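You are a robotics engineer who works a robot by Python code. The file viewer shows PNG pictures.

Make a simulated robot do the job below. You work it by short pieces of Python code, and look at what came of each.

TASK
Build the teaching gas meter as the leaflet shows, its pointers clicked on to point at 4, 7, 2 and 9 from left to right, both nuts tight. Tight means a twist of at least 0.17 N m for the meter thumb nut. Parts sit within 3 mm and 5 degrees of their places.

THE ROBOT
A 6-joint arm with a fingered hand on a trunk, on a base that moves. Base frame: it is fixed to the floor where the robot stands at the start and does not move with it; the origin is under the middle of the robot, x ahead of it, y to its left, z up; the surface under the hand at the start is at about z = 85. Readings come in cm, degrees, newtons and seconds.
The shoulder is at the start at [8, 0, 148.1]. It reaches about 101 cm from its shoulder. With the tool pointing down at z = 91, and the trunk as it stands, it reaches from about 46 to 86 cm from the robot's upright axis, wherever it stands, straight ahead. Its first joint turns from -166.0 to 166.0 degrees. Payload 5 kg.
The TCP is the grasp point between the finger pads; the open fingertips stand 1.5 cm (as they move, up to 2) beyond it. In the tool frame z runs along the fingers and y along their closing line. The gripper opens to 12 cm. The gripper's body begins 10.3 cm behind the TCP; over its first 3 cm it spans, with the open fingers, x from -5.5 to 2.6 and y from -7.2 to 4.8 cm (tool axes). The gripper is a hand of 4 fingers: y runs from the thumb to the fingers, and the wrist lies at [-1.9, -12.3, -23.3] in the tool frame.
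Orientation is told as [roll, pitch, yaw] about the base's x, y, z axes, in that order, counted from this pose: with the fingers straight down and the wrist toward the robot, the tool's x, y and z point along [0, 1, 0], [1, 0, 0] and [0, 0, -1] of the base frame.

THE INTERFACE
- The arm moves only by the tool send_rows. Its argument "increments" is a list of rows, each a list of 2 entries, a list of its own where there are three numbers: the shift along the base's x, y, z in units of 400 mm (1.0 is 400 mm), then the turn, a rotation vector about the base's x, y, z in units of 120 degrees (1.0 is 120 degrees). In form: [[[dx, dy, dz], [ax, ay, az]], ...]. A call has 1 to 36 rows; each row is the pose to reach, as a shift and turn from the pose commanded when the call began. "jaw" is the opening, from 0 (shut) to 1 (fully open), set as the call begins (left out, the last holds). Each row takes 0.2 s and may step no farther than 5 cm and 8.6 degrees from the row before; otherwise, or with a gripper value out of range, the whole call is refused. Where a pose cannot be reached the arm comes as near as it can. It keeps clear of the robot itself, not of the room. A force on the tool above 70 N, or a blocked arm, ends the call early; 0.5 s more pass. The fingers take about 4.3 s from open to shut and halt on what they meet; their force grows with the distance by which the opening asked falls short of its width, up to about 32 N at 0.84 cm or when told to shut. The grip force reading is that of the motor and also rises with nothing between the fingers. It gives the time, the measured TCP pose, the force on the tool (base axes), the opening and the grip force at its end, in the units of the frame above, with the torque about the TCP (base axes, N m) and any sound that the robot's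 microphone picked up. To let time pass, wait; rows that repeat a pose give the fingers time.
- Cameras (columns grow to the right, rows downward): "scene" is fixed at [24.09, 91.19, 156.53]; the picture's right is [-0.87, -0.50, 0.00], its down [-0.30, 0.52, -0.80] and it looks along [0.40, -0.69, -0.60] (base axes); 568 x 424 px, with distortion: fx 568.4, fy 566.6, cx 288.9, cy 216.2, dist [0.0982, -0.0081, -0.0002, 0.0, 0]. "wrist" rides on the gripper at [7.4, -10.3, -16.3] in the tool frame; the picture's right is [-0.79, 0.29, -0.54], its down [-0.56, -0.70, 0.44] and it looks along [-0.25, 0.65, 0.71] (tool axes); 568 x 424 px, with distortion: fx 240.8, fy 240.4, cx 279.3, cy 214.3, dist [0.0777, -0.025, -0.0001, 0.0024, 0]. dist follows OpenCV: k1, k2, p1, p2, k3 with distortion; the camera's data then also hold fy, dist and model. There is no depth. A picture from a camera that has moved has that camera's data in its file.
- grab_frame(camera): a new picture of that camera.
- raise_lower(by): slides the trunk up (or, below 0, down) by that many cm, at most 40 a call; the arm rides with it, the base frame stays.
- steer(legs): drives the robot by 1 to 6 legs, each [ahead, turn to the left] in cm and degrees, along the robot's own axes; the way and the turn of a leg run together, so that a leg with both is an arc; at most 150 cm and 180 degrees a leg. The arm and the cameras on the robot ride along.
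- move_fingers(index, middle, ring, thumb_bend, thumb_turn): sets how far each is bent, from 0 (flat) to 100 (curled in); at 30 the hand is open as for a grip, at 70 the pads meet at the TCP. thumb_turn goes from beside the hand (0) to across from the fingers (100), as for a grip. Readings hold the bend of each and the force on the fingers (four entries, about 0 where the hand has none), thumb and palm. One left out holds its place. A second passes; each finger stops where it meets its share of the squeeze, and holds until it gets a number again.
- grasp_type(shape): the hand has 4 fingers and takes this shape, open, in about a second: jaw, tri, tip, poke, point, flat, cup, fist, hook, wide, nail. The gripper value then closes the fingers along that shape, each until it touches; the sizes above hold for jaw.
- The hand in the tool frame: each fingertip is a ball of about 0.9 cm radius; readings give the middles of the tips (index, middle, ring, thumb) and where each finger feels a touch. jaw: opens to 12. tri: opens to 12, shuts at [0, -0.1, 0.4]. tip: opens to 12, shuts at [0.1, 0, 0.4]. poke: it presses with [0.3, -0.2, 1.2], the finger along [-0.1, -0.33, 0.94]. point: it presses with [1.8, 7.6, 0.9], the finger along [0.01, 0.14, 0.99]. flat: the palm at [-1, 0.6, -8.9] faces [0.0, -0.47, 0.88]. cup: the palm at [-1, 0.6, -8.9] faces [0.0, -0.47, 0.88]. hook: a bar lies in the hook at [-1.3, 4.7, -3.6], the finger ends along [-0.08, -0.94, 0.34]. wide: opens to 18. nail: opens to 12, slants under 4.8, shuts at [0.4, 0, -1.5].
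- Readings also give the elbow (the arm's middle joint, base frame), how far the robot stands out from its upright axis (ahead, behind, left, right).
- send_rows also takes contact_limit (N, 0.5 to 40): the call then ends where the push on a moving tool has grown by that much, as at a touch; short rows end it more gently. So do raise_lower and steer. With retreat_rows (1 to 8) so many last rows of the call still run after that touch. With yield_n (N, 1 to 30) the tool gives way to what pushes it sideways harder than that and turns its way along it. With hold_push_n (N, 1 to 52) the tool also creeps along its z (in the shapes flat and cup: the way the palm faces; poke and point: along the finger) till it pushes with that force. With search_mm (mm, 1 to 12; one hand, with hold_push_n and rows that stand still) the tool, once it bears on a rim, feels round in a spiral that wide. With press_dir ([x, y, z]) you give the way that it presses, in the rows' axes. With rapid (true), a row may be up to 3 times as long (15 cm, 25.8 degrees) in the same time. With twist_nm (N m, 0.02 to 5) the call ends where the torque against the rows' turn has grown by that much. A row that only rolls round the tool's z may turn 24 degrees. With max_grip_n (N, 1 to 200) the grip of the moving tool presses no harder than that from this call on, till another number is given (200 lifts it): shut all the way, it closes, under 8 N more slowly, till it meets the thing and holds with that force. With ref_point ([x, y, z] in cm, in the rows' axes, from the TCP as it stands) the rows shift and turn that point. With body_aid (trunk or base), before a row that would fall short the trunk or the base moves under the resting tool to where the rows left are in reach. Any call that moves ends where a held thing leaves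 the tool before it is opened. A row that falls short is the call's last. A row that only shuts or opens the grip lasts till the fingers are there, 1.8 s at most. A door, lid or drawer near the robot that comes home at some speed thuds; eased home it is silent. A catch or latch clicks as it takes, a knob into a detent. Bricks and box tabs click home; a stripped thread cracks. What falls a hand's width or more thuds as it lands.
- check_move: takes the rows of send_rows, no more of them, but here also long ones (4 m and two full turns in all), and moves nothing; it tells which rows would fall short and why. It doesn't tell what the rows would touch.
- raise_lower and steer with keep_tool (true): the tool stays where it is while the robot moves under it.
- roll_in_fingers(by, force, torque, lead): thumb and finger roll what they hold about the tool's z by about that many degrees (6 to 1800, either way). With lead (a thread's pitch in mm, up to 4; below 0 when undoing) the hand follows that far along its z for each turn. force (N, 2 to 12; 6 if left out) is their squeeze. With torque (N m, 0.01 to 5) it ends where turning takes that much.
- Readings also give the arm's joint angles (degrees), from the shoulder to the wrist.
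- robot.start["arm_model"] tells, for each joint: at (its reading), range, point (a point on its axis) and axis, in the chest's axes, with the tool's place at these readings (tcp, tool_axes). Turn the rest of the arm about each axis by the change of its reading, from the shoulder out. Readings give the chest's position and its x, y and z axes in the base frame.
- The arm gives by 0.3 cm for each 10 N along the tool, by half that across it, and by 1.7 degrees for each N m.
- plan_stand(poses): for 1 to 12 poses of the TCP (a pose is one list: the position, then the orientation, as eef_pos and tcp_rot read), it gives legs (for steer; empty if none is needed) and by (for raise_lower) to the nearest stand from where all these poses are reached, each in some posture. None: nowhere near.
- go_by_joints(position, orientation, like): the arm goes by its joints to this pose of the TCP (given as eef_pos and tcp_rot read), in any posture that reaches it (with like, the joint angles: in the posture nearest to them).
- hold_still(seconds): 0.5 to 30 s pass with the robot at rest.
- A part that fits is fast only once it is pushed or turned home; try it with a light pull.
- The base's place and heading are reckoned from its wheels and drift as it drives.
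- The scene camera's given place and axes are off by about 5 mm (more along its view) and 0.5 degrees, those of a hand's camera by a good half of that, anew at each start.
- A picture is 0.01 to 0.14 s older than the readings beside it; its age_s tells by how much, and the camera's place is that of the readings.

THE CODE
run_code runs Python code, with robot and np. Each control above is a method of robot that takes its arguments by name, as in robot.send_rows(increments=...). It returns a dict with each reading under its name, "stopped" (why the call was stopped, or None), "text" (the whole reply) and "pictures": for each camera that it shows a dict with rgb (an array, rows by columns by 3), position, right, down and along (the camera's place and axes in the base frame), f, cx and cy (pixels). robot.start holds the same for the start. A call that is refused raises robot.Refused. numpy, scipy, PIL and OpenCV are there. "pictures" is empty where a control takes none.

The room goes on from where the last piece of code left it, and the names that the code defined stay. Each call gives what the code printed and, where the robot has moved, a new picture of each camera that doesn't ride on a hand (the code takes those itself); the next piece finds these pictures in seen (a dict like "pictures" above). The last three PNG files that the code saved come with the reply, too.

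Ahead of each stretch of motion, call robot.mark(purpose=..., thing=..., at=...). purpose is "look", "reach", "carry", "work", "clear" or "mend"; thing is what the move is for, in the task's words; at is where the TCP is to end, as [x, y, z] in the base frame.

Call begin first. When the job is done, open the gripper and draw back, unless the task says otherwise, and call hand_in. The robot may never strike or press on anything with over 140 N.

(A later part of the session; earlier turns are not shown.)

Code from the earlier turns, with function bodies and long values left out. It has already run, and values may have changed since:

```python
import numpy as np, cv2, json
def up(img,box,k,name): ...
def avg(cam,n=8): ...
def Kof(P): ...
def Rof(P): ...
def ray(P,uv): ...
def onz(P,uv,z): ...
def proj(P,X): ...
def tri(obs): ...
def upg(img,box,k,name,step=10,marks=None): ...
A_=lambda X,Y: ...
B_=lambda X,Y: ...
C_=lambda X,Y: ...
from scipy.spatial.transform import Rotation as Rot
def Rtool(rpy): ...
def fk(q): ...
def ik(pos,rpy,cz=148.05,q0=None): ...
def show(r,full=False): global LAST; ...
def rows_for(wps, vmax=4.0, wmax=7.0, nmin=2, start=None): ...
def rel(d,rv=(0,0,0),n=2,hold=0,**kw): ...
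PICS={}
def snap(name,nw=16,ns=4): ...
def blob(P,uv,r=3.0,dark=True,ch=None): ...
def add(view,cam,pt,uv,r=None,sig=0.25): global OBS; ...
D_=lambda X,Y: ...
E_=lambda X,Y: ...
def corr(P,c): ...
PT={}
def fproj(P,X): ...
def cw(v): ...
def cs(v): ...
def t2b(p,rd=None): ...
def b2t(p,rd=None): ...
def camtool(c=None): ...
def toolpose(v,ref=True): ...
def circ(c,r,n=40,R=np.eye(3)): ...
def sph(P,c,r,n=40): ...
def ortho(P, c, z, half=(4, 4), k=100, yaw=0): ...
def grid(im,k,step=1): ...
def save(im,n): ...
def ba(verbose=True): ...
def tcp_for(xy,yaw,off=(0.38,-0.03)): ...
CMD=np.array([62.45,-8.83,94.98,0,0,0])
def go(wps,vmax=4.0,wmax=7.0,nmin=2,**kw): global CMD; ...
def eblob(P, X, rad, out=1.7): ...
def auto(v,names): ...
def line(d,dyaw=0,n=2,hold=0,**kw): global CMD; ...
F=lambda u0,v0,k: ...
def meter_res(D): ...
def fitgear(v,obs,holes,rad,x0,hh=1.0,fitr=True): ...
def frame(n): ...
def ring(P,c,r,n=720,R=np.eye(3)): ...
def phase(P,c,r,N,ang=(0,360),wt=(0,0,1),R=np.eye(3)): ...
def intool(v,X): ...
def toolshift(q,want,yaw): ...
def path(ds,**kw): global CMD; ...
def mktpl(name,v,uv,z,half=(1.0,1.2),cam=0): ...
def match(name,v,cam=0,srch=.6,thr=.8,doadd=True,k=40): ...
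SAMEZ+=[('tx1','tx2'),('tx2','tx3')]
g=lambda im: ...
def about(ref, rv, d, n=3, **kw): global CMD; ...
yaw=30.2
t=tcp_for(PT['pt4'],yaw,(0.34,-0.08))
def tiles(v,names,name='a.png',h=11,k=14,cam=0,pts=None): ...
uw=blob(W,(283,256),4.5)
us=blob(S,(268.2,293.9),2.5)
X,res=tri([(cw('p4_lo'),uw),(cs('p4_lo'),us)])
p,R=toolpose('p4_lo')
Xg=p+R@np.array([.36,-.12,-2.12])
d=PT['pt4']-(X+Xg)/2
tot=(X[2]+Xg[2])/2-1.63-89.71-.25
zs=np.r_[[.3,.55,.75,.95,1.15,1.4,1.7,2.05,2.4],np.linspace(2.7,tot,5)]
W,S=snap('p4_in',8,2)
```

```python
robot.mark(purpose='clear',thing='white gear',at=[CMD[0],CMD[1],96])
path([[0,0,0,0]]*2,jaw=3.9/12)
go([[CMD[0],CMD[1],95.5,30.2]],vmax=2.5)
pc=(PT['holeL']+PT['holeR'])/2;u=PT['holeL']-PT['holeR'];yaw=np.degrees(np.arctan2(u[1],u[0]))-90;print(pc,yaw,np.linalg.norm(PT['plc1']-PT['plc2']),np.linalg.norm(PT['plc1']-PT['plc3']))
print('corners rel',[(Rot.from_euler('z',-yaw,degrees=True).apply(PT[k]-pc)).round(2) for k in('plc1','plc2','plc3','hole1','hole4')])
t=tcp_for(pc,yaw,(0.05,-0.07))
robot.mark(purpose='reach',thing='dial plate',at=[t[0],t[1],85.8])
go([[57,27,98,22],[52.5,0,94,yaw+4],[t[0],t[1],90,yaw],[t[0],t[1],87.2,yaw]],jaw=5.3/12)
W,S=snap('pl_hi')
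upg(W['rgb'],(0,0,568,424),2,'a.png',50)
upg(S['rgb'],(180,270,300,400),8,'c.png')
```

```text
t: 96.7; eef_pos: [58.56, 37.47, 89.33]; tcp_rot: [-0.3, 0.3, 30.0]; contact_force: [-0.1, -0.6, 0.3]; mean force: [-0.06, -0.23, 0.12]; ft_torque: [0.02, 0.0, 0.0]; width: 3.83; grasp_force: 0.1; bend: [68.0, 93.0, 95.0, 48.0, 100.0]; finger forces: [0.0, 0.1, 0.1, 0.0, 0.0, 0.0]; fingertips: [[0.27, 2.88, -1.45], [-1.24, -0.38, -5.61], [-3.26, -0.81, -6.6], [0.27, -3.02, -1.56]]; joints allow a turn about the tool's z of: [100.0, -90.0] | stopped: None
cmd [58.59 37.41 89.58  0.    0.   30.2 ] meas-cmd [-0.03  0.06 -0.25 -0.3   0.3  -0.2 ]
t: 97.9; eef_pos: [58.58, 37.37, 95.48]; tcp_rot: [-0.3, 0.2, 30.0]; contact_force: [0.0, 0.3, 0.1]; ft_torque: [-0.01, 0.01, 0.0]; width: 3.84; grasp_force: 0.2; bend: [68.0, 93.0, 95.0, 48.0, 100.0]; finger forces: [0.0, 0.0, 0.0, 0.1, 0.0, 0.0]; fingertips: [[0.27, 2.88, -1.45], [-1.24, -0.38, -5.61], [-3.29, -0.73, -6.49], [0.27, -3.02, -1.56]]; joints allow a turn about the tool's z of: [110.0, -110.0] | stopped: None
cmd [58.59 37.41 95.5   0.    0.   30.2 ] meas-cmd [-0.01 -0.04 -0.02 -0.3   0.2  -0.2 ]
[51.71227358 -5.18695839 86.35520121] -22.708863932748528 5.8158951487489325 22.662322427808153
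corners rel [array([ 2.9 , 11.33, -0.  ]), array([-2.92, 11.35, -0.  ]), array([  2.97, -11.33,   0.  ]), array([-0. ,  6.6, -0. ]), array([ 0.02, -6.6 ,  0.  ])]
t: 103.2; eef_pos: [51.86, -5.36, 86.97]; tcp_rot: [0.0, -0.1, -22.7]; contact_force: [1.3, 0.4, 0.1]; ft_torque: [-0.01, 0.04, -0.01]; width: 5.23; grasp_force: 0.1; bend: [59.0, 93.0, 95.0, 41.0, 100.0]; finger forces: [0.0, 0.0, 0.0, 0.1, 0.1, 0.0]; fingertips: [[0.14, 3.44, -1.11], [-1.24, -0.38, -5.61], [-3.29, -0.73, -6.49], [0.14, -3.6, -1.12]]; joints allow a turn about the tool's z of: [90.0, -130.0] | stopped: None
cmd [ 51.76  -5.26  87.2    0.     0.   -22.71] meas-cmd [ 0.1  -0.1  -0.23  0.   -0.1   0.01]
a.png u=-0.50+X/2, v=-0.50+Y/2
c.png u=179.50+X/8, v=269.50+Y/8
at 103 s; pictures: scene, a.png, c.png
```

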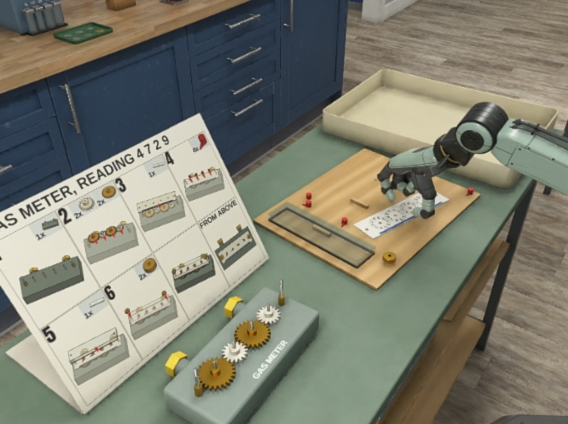

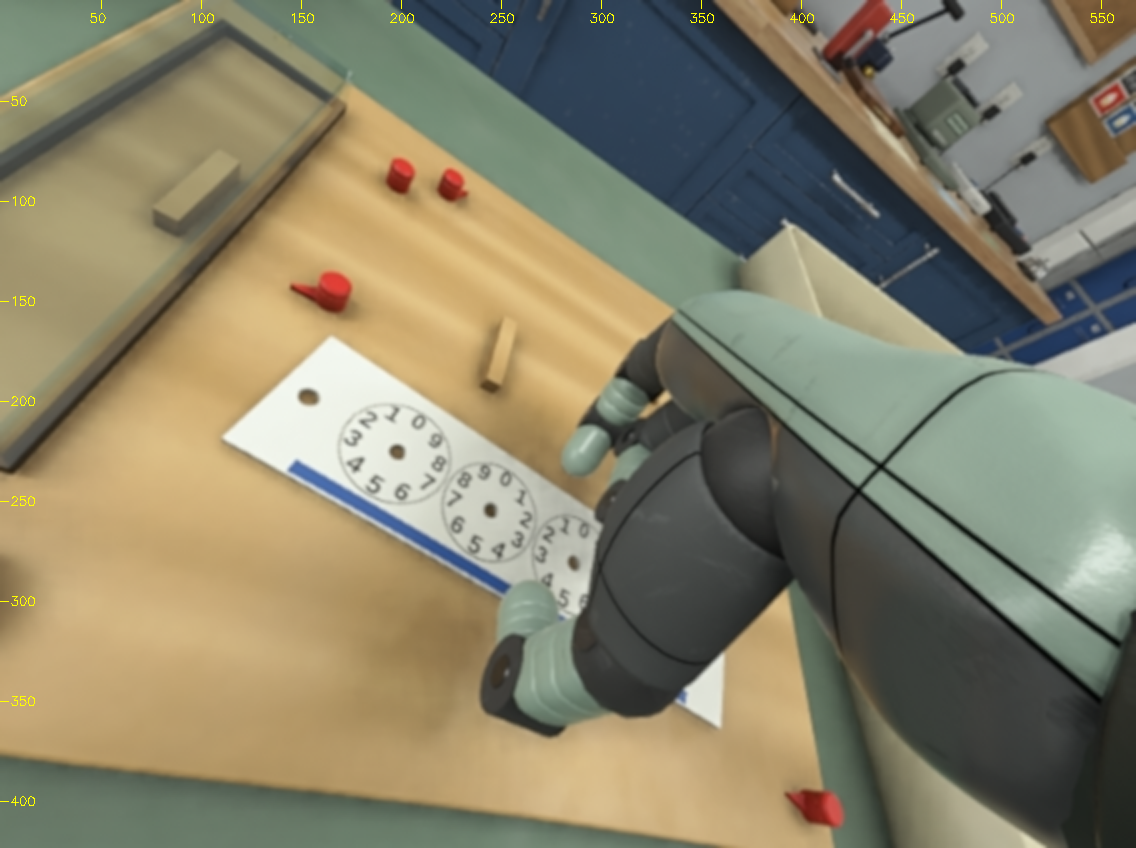

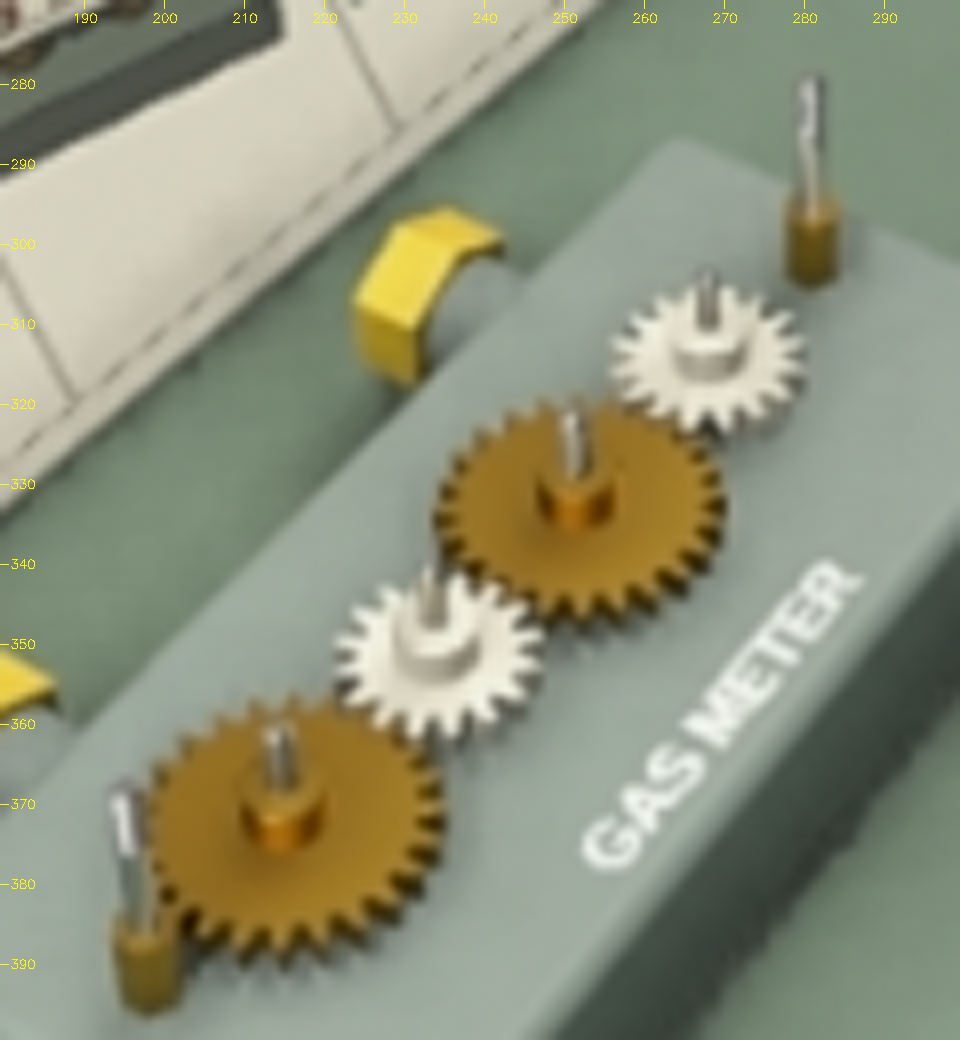

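```python
auto('pl_hi',['holeL','hole1','hole2','hole3'])
add('pl_hi',0,'plc1',E_(332,334),None,.7);add('pl_hi',0,'plc2',E_(221,437),None,.7);add('pl_hi',0,'ptrA',E_(334,284),None,.5)
ba(['hole2','hole3'])
pc=(PT['holeL']+PT['holeR'])/2;q=intool('pl_hi',pc);print(q,intool('pl_hi',PT['holeL']))
for i in range(1,5):
    N,rr,wt=(24,2.6,(1,0,-1)) if i%2 else (16,1.78,(0,0,1))
    print(i,[(h,phase(cs('pl_hi'),PT['pb%d'%i]+[0,0,h],rr,N,(0,360),wt)[1]) for h in(.2,.4,.5,.6,.7,.8,1.)])
upg(W['rgb'],(100,120,280,290),6,'a.png')
upg(W['rgb'],(320,320,440,424),9,'b.png')
upg(PICS['g1_lo'][0]['rgb'],(0,200,120,330),8,'c.png')
```

```text
holeL [-0.03  0.02]; hole1 [-0.03  0.07]; hole2 [-0.04  0.09]; hole3 [-0.02  0.13]; 
w [ 0.46 -0.04  0.24 -0.3  -0.06  0.17] sd [0.05 0.05 0.08 0.11 0.12 0.07] s [ 0.56 -0.39 -0.25 -0.21  0.2   0.47] cost 56.0 n 148
p3_lo2 [-0.02  0.01  0.02 -0.    0.01 -0.01]
g4_hi [ 0.02  0.03 -0.01  0.02 -0.01  0.  ]
p4_lo [ 0.12  0.05  0.07  0.03 -0.1   0.03]
pl_hi [ 0.06 -0.01 -0.05 -0.02 -0.03  0.02]
hole2 [52.58 -3.14 86.34] [0.05 0.06 0.08] [0.1, 0.1, 0.0, 0.1]
hole3 [50.87 -7.21 86.34] [0.05 0.07 0.08] [0.1, 0.0]
[ 0.10502906 -0.02414854  0.8640407 ] [10.40859371 -0.06075641  0.87224201]
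1 [(0.2, np.float64(0.6)), (0.4, np.float64(1.9)), (0.5, np.float64(2.8)), (0.6, np.float64(3.4)), (0.7, np.float64(3.5)), (0.8, np.float64(2.8)), (1.0, np.float64(0.6))]
2 [(0.2, np.float64(8.0)), (0.4, np.float64(5.7)), (0.5, np.float64(17.1)), (0.6, np.float64(24.5)), (0.7, np.float64(23.2)), (0.8, np.float64(15.3)), (1.0, np.float64(4.0))]
3 [(0.2, np.float64(0.1)), (0.4, np.float64(1.1)), (0.5, np.float64(1.8)), (0.6, np.float64(2.3)), (0.7, np.float64(2.3)), (0.8, np.float64(1.7)), (1.0, np.float64(0.3))]
4 [(0.2, np.float64(2.5)), (0.4, np.float64(3.8)), (0.5, np.float64(3.9)), (0.6, np.float64(13.1)), (0.7, np.float64(18.3)), (0.8, np.float64(16.7)), (1.0, np.float64(2.1))]
a.png u=99.50+X/6, v=119.50+Y/6
b.png u=319.50+X/9, v=319.50+Y/9
c.png u=-0.50+X/8, v=199.50+Y/8
at 103 s; pictures: a.png, b.png, c.png
```

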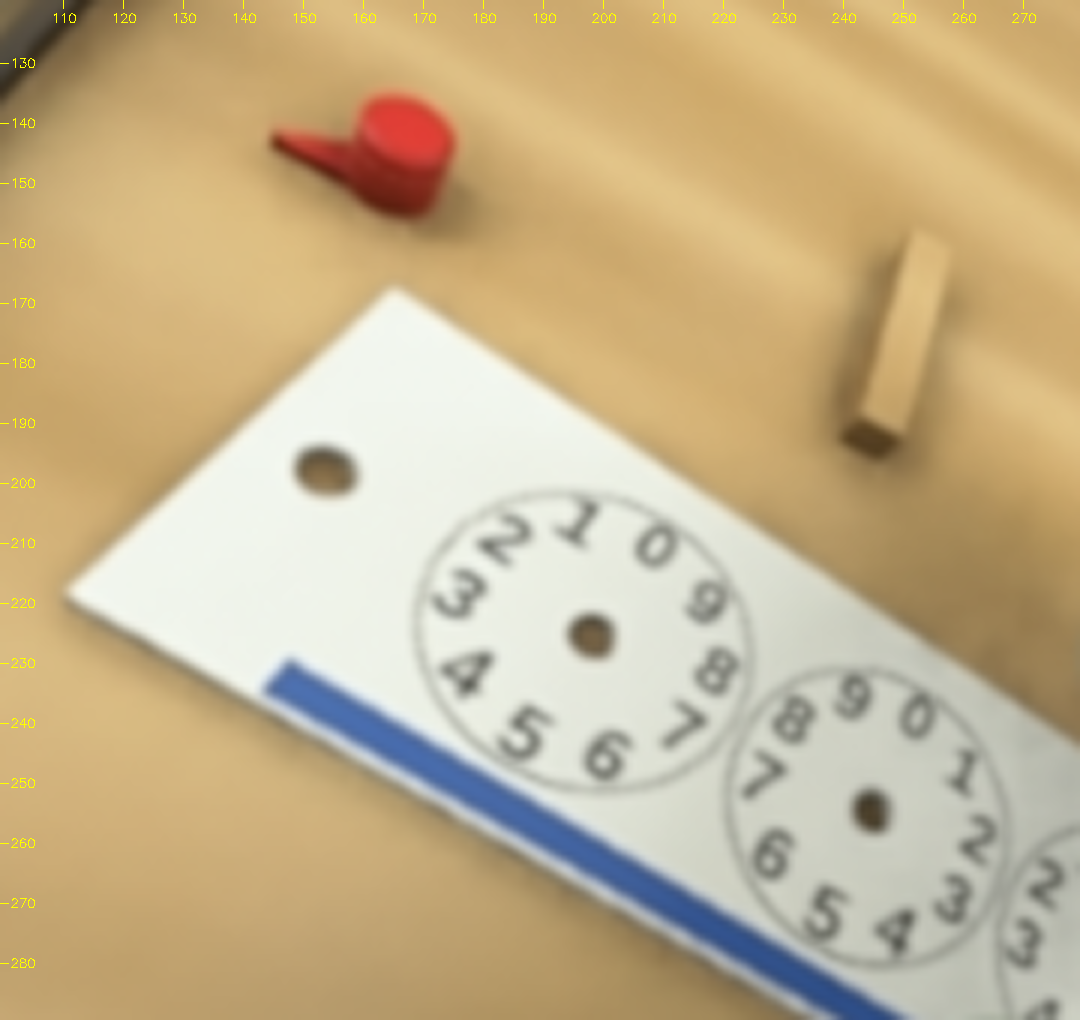

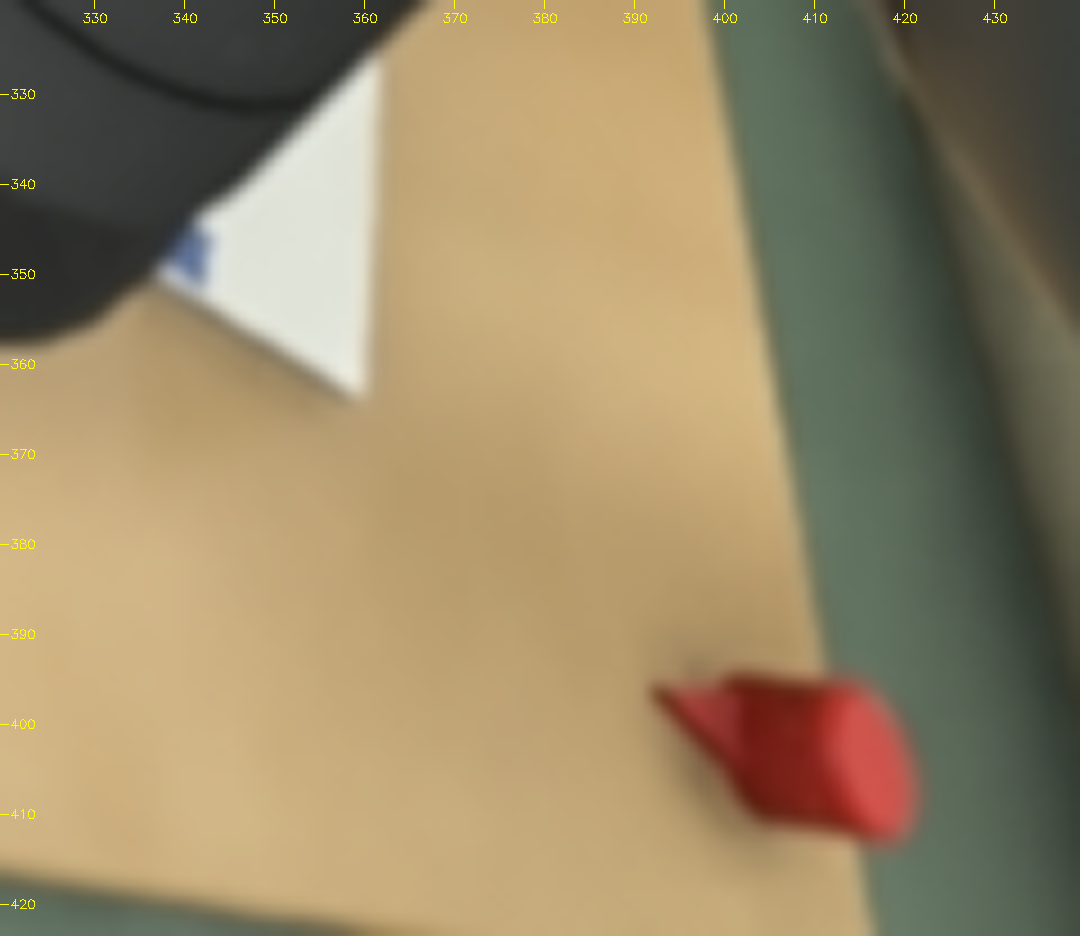

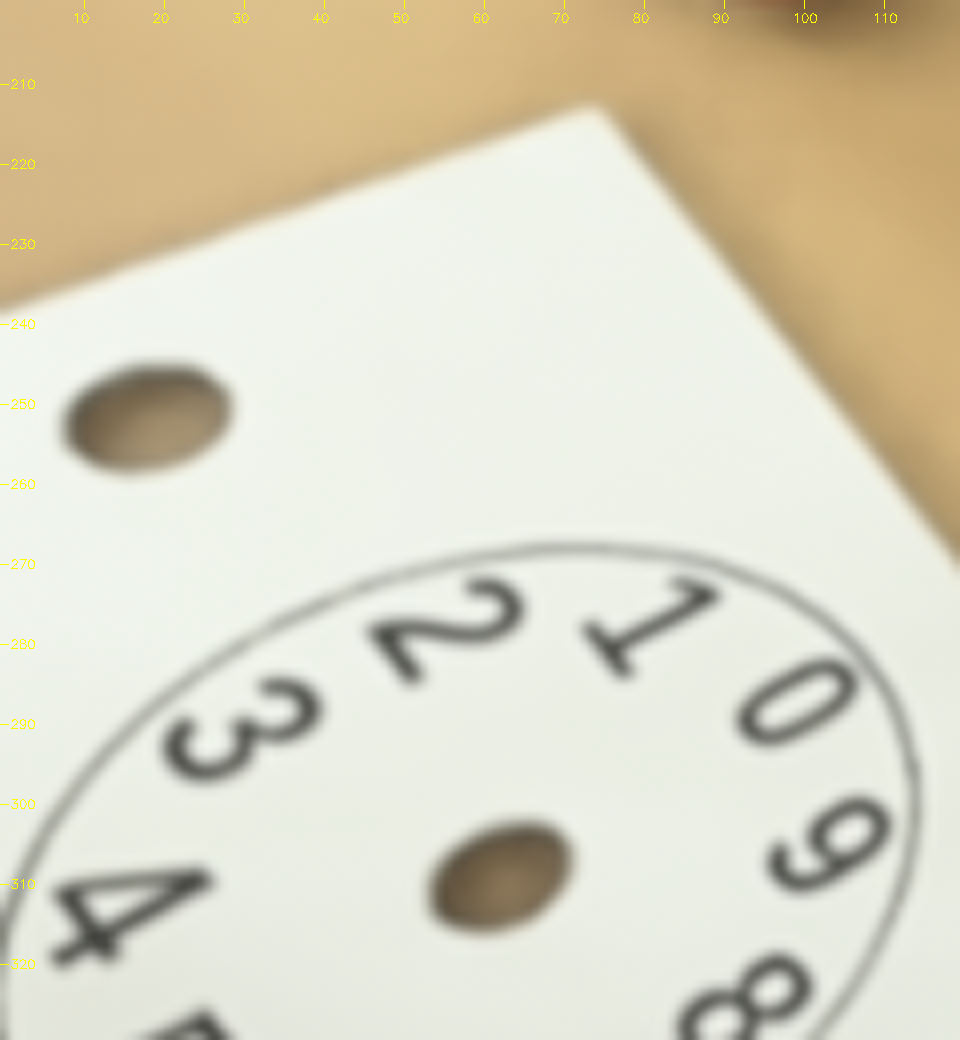

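```python
add('pl_hi',0,'ptrD',F(319.5,319.5,9)(872,762),None,.4);add('start',1,'ptrD',B_(1006,268),None,.6);SAMEZ+=[('ptrD','ptrA'),('plc4','holeR')]
add('pl_hi',0,'plc4',F(319.5,319.5,9)(367,403),None,.6);add('start',1,'plc4',B_(838,355),None,.6)
d=toolshift(q,(0.08,-0.06),-22.7)
r=path([[d[0],d[1],-z,0] for z in (.3,.6,.8,.95,1.08,1.2,1.32,1.44,1.56,1.68,1.8)],contact_limit=4)
W,S=snap('pl_lo',12,2)
upg(W['rgb'],(215,200,325,340),8,'b.png')
upg(S['rgb'],(365,170,455,235),11,'c.png')
```

```text
t: 105.6; eef_pos: [51.76, -5.4, 85.86]; tcp_rot: [0.1, -0.2, -22.7]; contact_force: [1.3, -0.5, 1.4]; ft_torque: [-0.01, -0.02, 0.06]; width: 5.26; grasp_force: 0.1; bend: [59.0, 93.0, 95.0, 41.0, 100.0]; finger forces: [1.4, 0.0, 0.1, 0.1, 0.1, 0.0]; fingertips: [[0.2, 3.39, -1.16], [-1.24, -0.38, -5.61], [-3.29, -0.73, -6.49], [0.07, -3.71, -1.17]]; touch: [[0.63, 3.3, -0.14], -, -, -]; joints allow a turn about the tool's z of: [90.0, -130.0]; stopped in row 10: the force on the tool changed by as much as was asked; the commanded pose now lies on the row's line, as far along as the tool got | stopped: stopped in row 10: the force on the tool changed by as much as was asked; the commanded pose now lies on the row's line, as far along as the tool got
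cmd [ 51.8   -5.25  85.86   0.     0.   -22.71] meas-cmd [-0.04 -0.15  0.    0.1  -0.2   0.01]
b.png u=214.50+X/8, v=199.50+Y/8
c.png u=364.50+X/11, v=169.50+Y/11
at 106 s; pictures: scene, b.png, c.png
```

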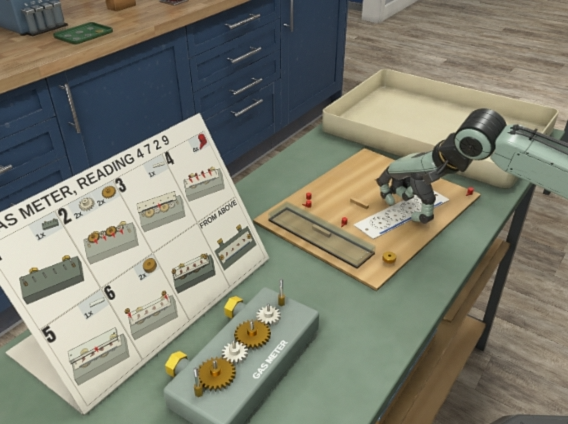

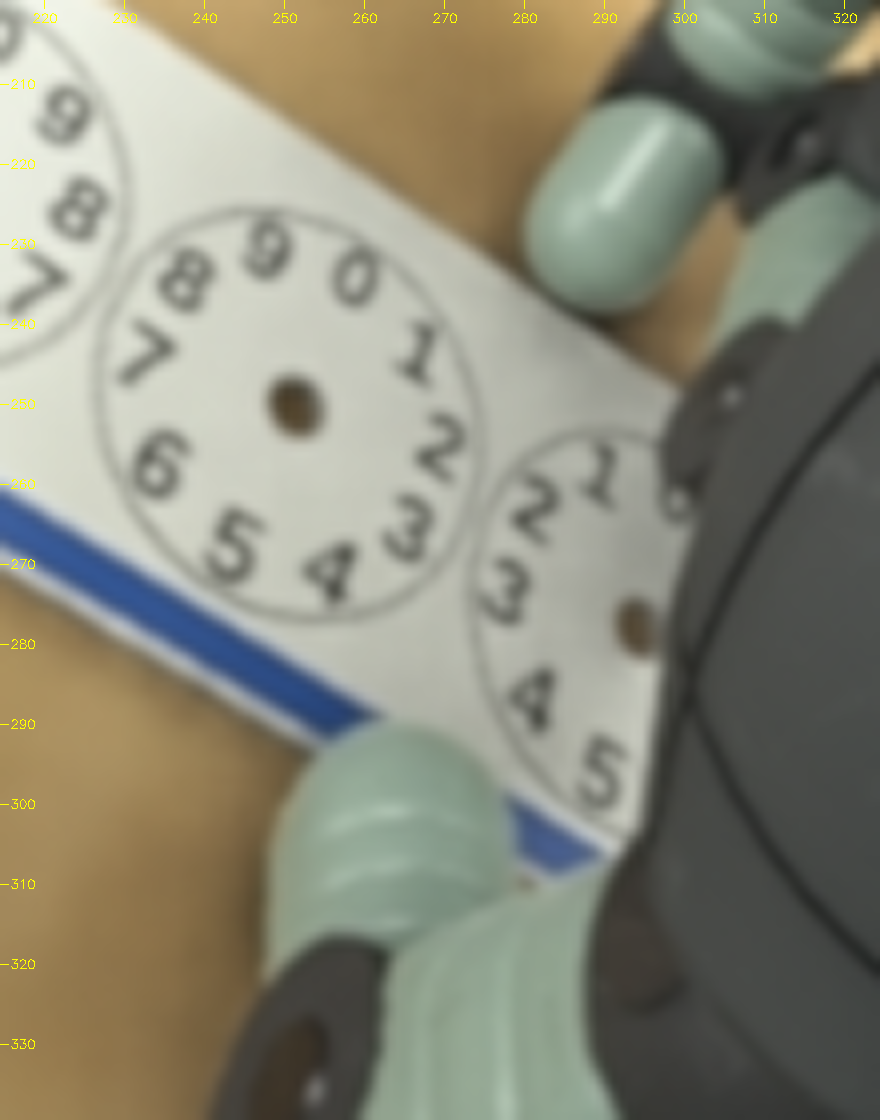

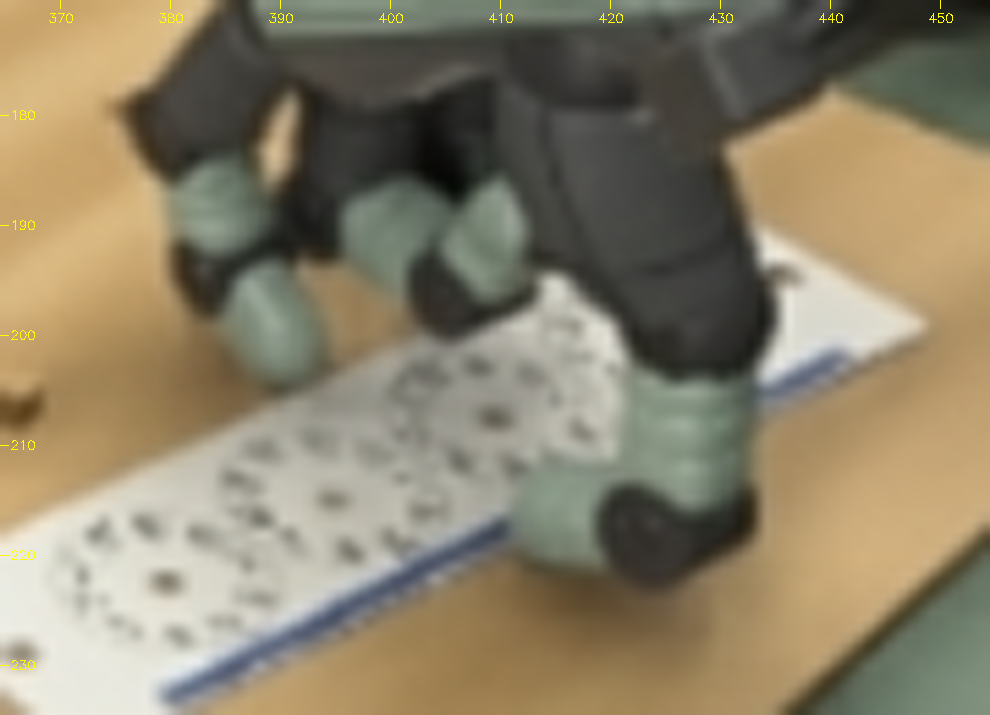

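```python
r=path([[0,0,-z,0] for z in (.2,.3,.35,.35,.35)],jaw=0,max_grip_n=7)
W,S=snap('pl_grip',12,2)
upg(W['rgb'],(215,200,325,340),8,'b.png')
upg(S['rgb'],(365,170,455,235),11,'c.png')
```

```text
t: 107.1; eef_pos: [51.82, -5.29, 85.66]; tcp_rot: [0.0, -0.1, -22.8]; contact_force: [-0.5, -1.0, 3.0]; mean force: [0.04, -0.09, 3.08]; ft_torque: [0.0, 0.03, -0.07]; width: 4.99; grasp_force: 7.3; bend: [62.0, 98.0, 100.0, 42.0, 100.0]; finger forces: [6.0, 0.0, 0.0, 0.0, 6.2, 0.1]; fingertips: [[0.15, 3.38, -1.24], [-1.29, -0.36, -6.46], [-3.34, -0.68, -7.41], [0.24, -3.52, -1.41]]; touch: [[-0.37, 2.92, -0.48], -, -, [-0.11, -2.96, -0.43]]; joints allow a turn about the tool's z of: [90.0, -130.0] | stopped: None
cmd [ 51.8   -5.25  85.51   0.     0.   -22.71] meas-cmd [ 0.02 -0.04  0.15  0.   -0.1  -0.09]
b.png u=214.50+X/8, v=199.50+Y/8
c.png u=364.50+X/11, v=169.50+Y/11
at 107 s; pictures: scene, b.png, c.png
```

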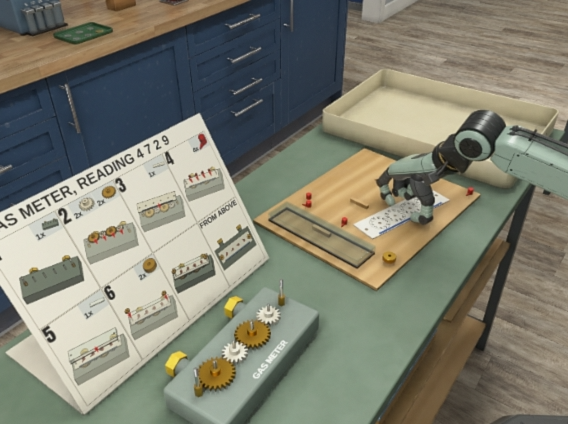

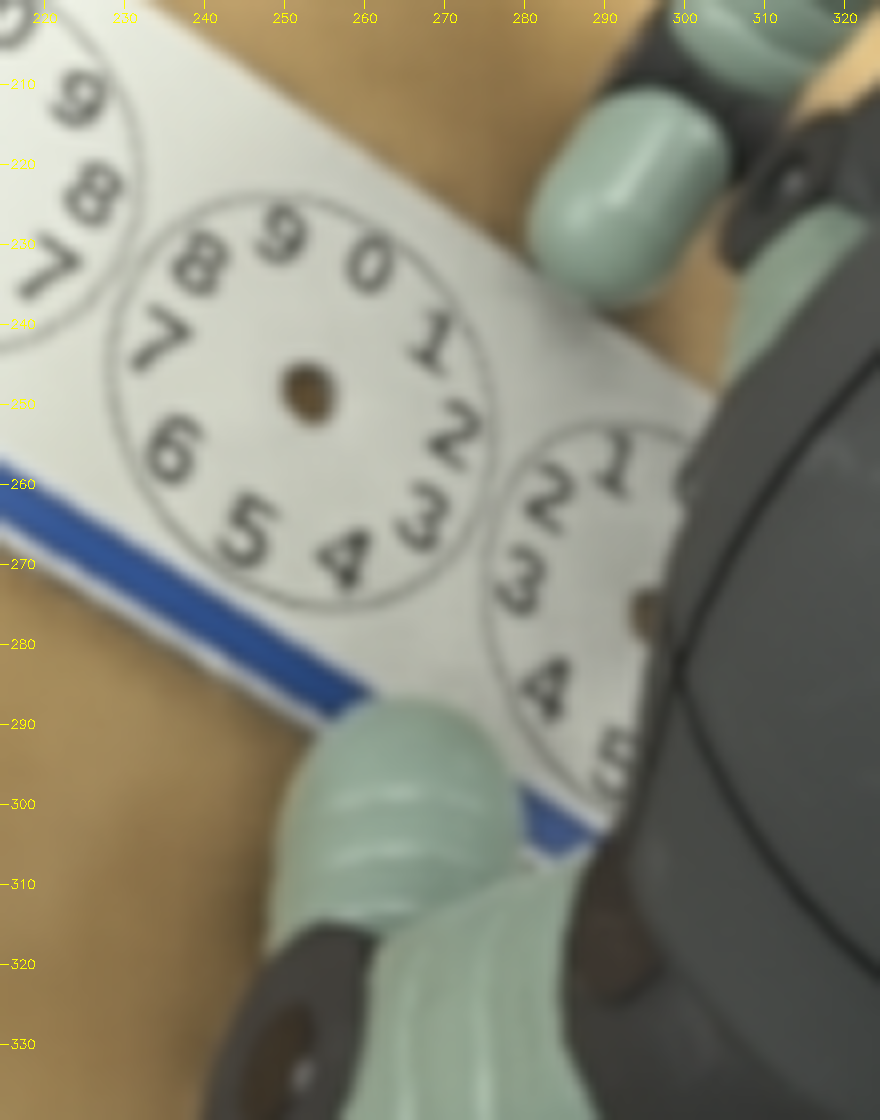

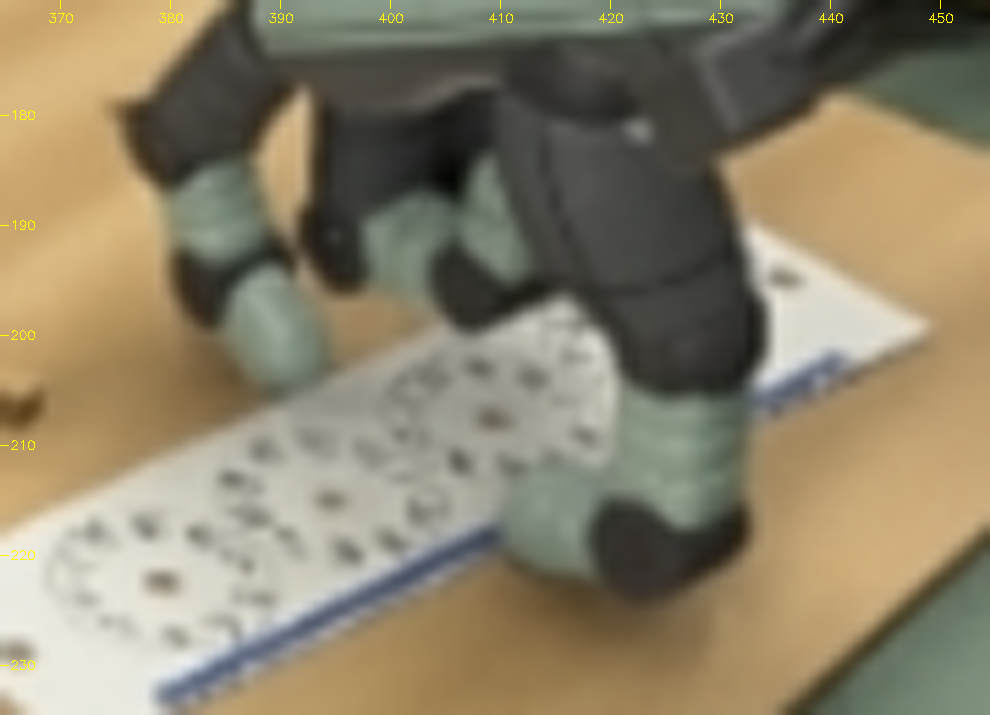

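```python
mc=(PT['colL']+PT['colR'])/2;u=PT['colL']-PT['colR'];MY=np.degrees(np.arctan2(u[1],u[0]))-90;print(mc,MY)
robot.mark(purpose='carry',thing='dial plate',at=[mc[0],mc[1],91.1])
r=path([[0,0,z,0] for z in (.2,.45,.75,1.1,1.4,1.6)])
W,S=snap('pl_up',12,2)
upg(W['rgb'],(90,120,400,400),3.5,'b.png')
upg(S['rgb'],(345,165,465,245),9,'c.png')
upg(PICS['pl_grip'][0]['rgb'],(90,120,400,400),3.5,'a.png')
```

```text
[58.5363683  44.20648651 91.43826056] -2.6611210728136285
t: 108.8; eef_pos: [51.77, -5.26, 87.05]; tcp_rot: [0.0, -0.1, -22.7]; contact_force: [0.6, 0.0, -0.8]; ft_torque: [0.04, 0.0, 0.0]; width: 5.03; grasp_force: 7.0; bend: [62.0, 100.0, 100.0, 42.0, 100.0]; finger forces: [5.4, 0.0, 0.1, 0.0, 5.3, 0.0]; fingertips: [[0.15, 3.38, -1.24], [-1.24, -0.32, -6.9], [-3.31, -0.55, -7.81], [0.24, -3.52, -1.41]]; touch: [[-0.39, 2.88, -0.47], -, -, [-0.3, -2.88, -0.31]]; joints allow a turn about the tool's z of: [90.0, -130.0] | stopped: None
cmd [ 51.8   -5.25  87.11   0.     0.   -22.71] meas-cmd [-0.03 -0.01 -0.06  0.   -0.1   0.01]
b.png u=89.50+X/3.5, v=119.50+Y/3.5
c.png u=344.50+X/9, v=164.50+Y/9
a.png u=89.50+X/3.5, v=119.50+Y/3.5
at 109 s; pictures: scene, b.png, c.png, a.png
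```

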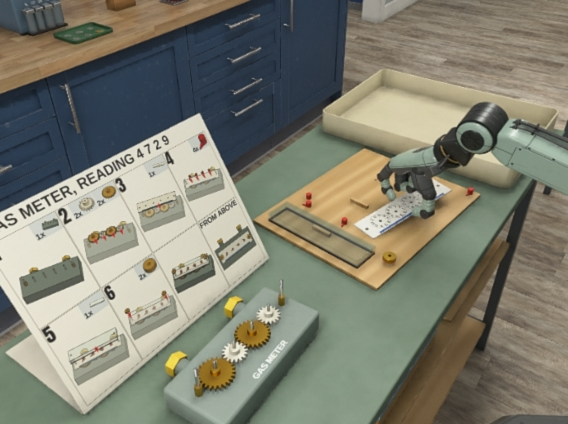

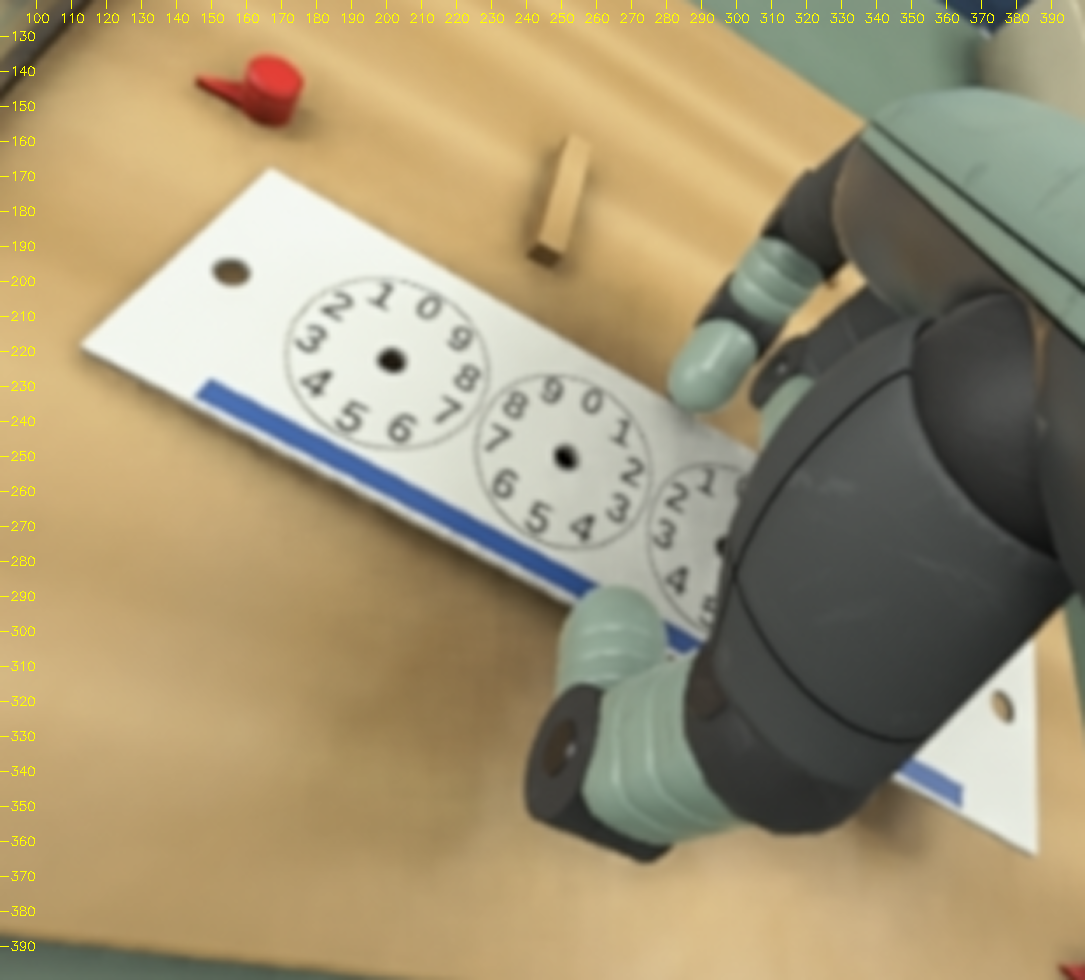

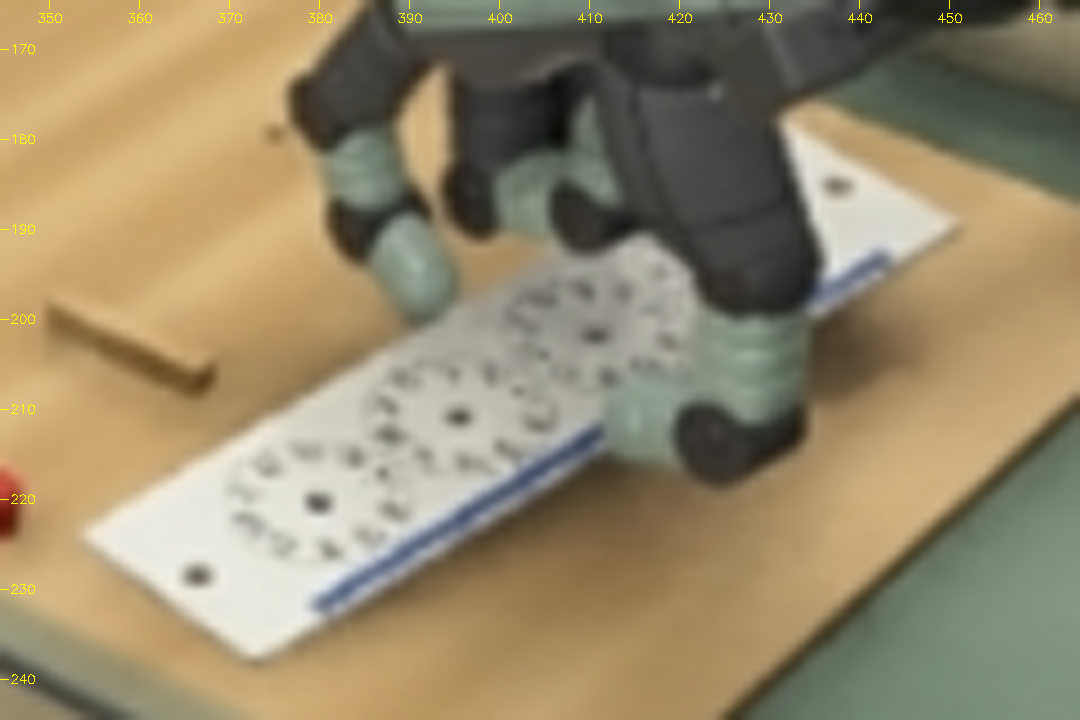

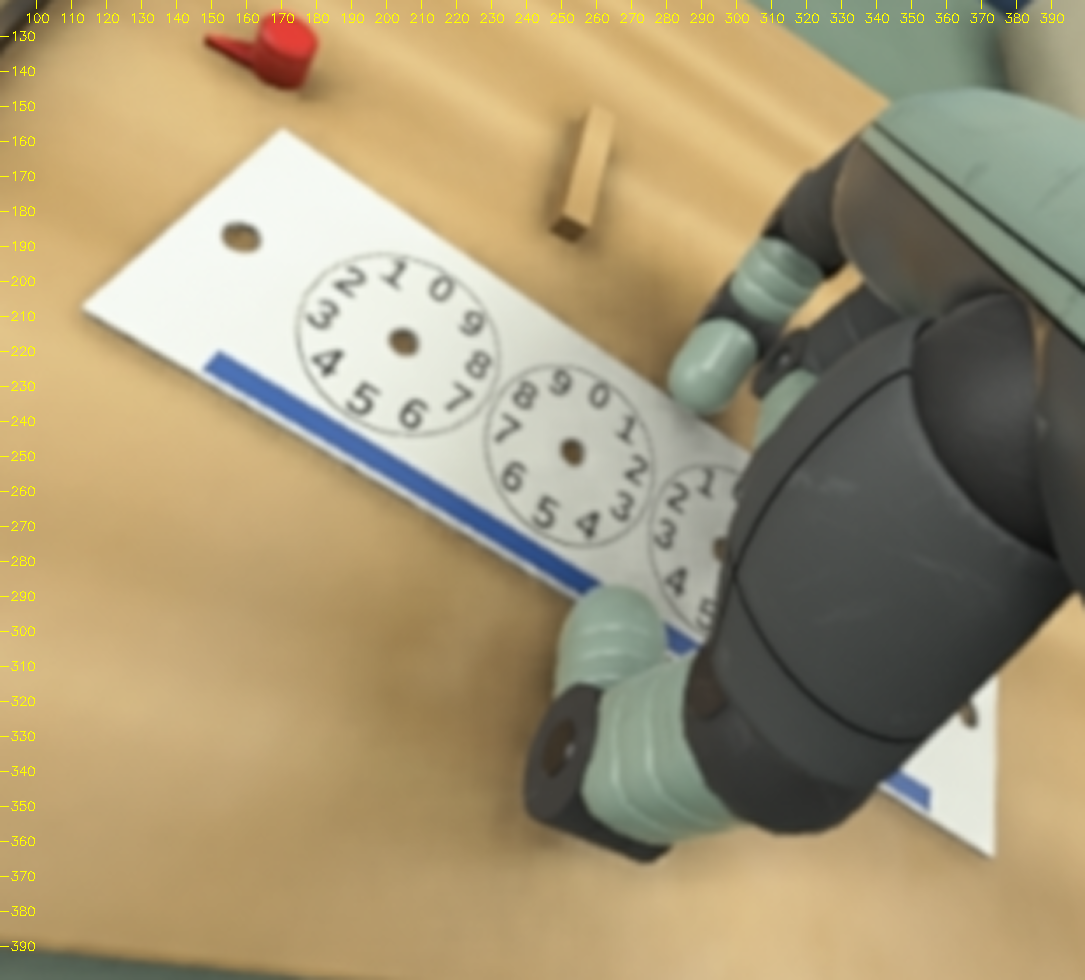

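```python
r=path([[0,0,z,0] for z in (.2,.4,.6,.8)])
W,S=snap('pl_up2',12,2)
print(blob(PICS['pl_up'][0],(155.5,197.3),7),blob(W,(155.5,199),7))
upg(W['rgb'],(90,120,400,400),3.5,'b.png')
upg(S['rgb'],(345,165,465,245),9,'c.png')
```

```text
t: 110.0; eef_pos: [51.8, -5.26, 87.85]; tcp_rot: [0.0, -0.1, -22.7]; contact_force: [0.6, 0.4, -0.9]; ft_torque: [0.0, 0.03, 0.0]; width: 5.03; grasp_force: 7.1; bend: [62.0, 100.0, 100.0, 42.0, 100.0]; finger forces: [5.2, 0.0, 0.0, 0.1, 5.3, 0.0]; fingertips: [[0.15, 3.38, -1.24], [-1.24, -0.32, -6.9], [-3.31, -0.55, -7.81], [0.24, -3.52, -1.41]]; touch: [[-0.35, 2.88, -0.5], -, -, [-0.28, -2.88, -0.34]]; joints allow a turn about the tool's z of: [80.0, -120.0] | stopped: None
cmd [ 51.8   -5.25  87.91   0.     0.   -22.71] meas-cmd [-0.   -0.01 -0.06  0.   -0.1   0.01]
[155.63096207 197.28092662] [155.20628644 202.74896081]
b.png u=89.50+X/3.5, v=119.50+Y/3.5
c.png u=344.50+X/9, v=164.50+Y/9
at 110 s; pictures: scene, b.png, c.png
```

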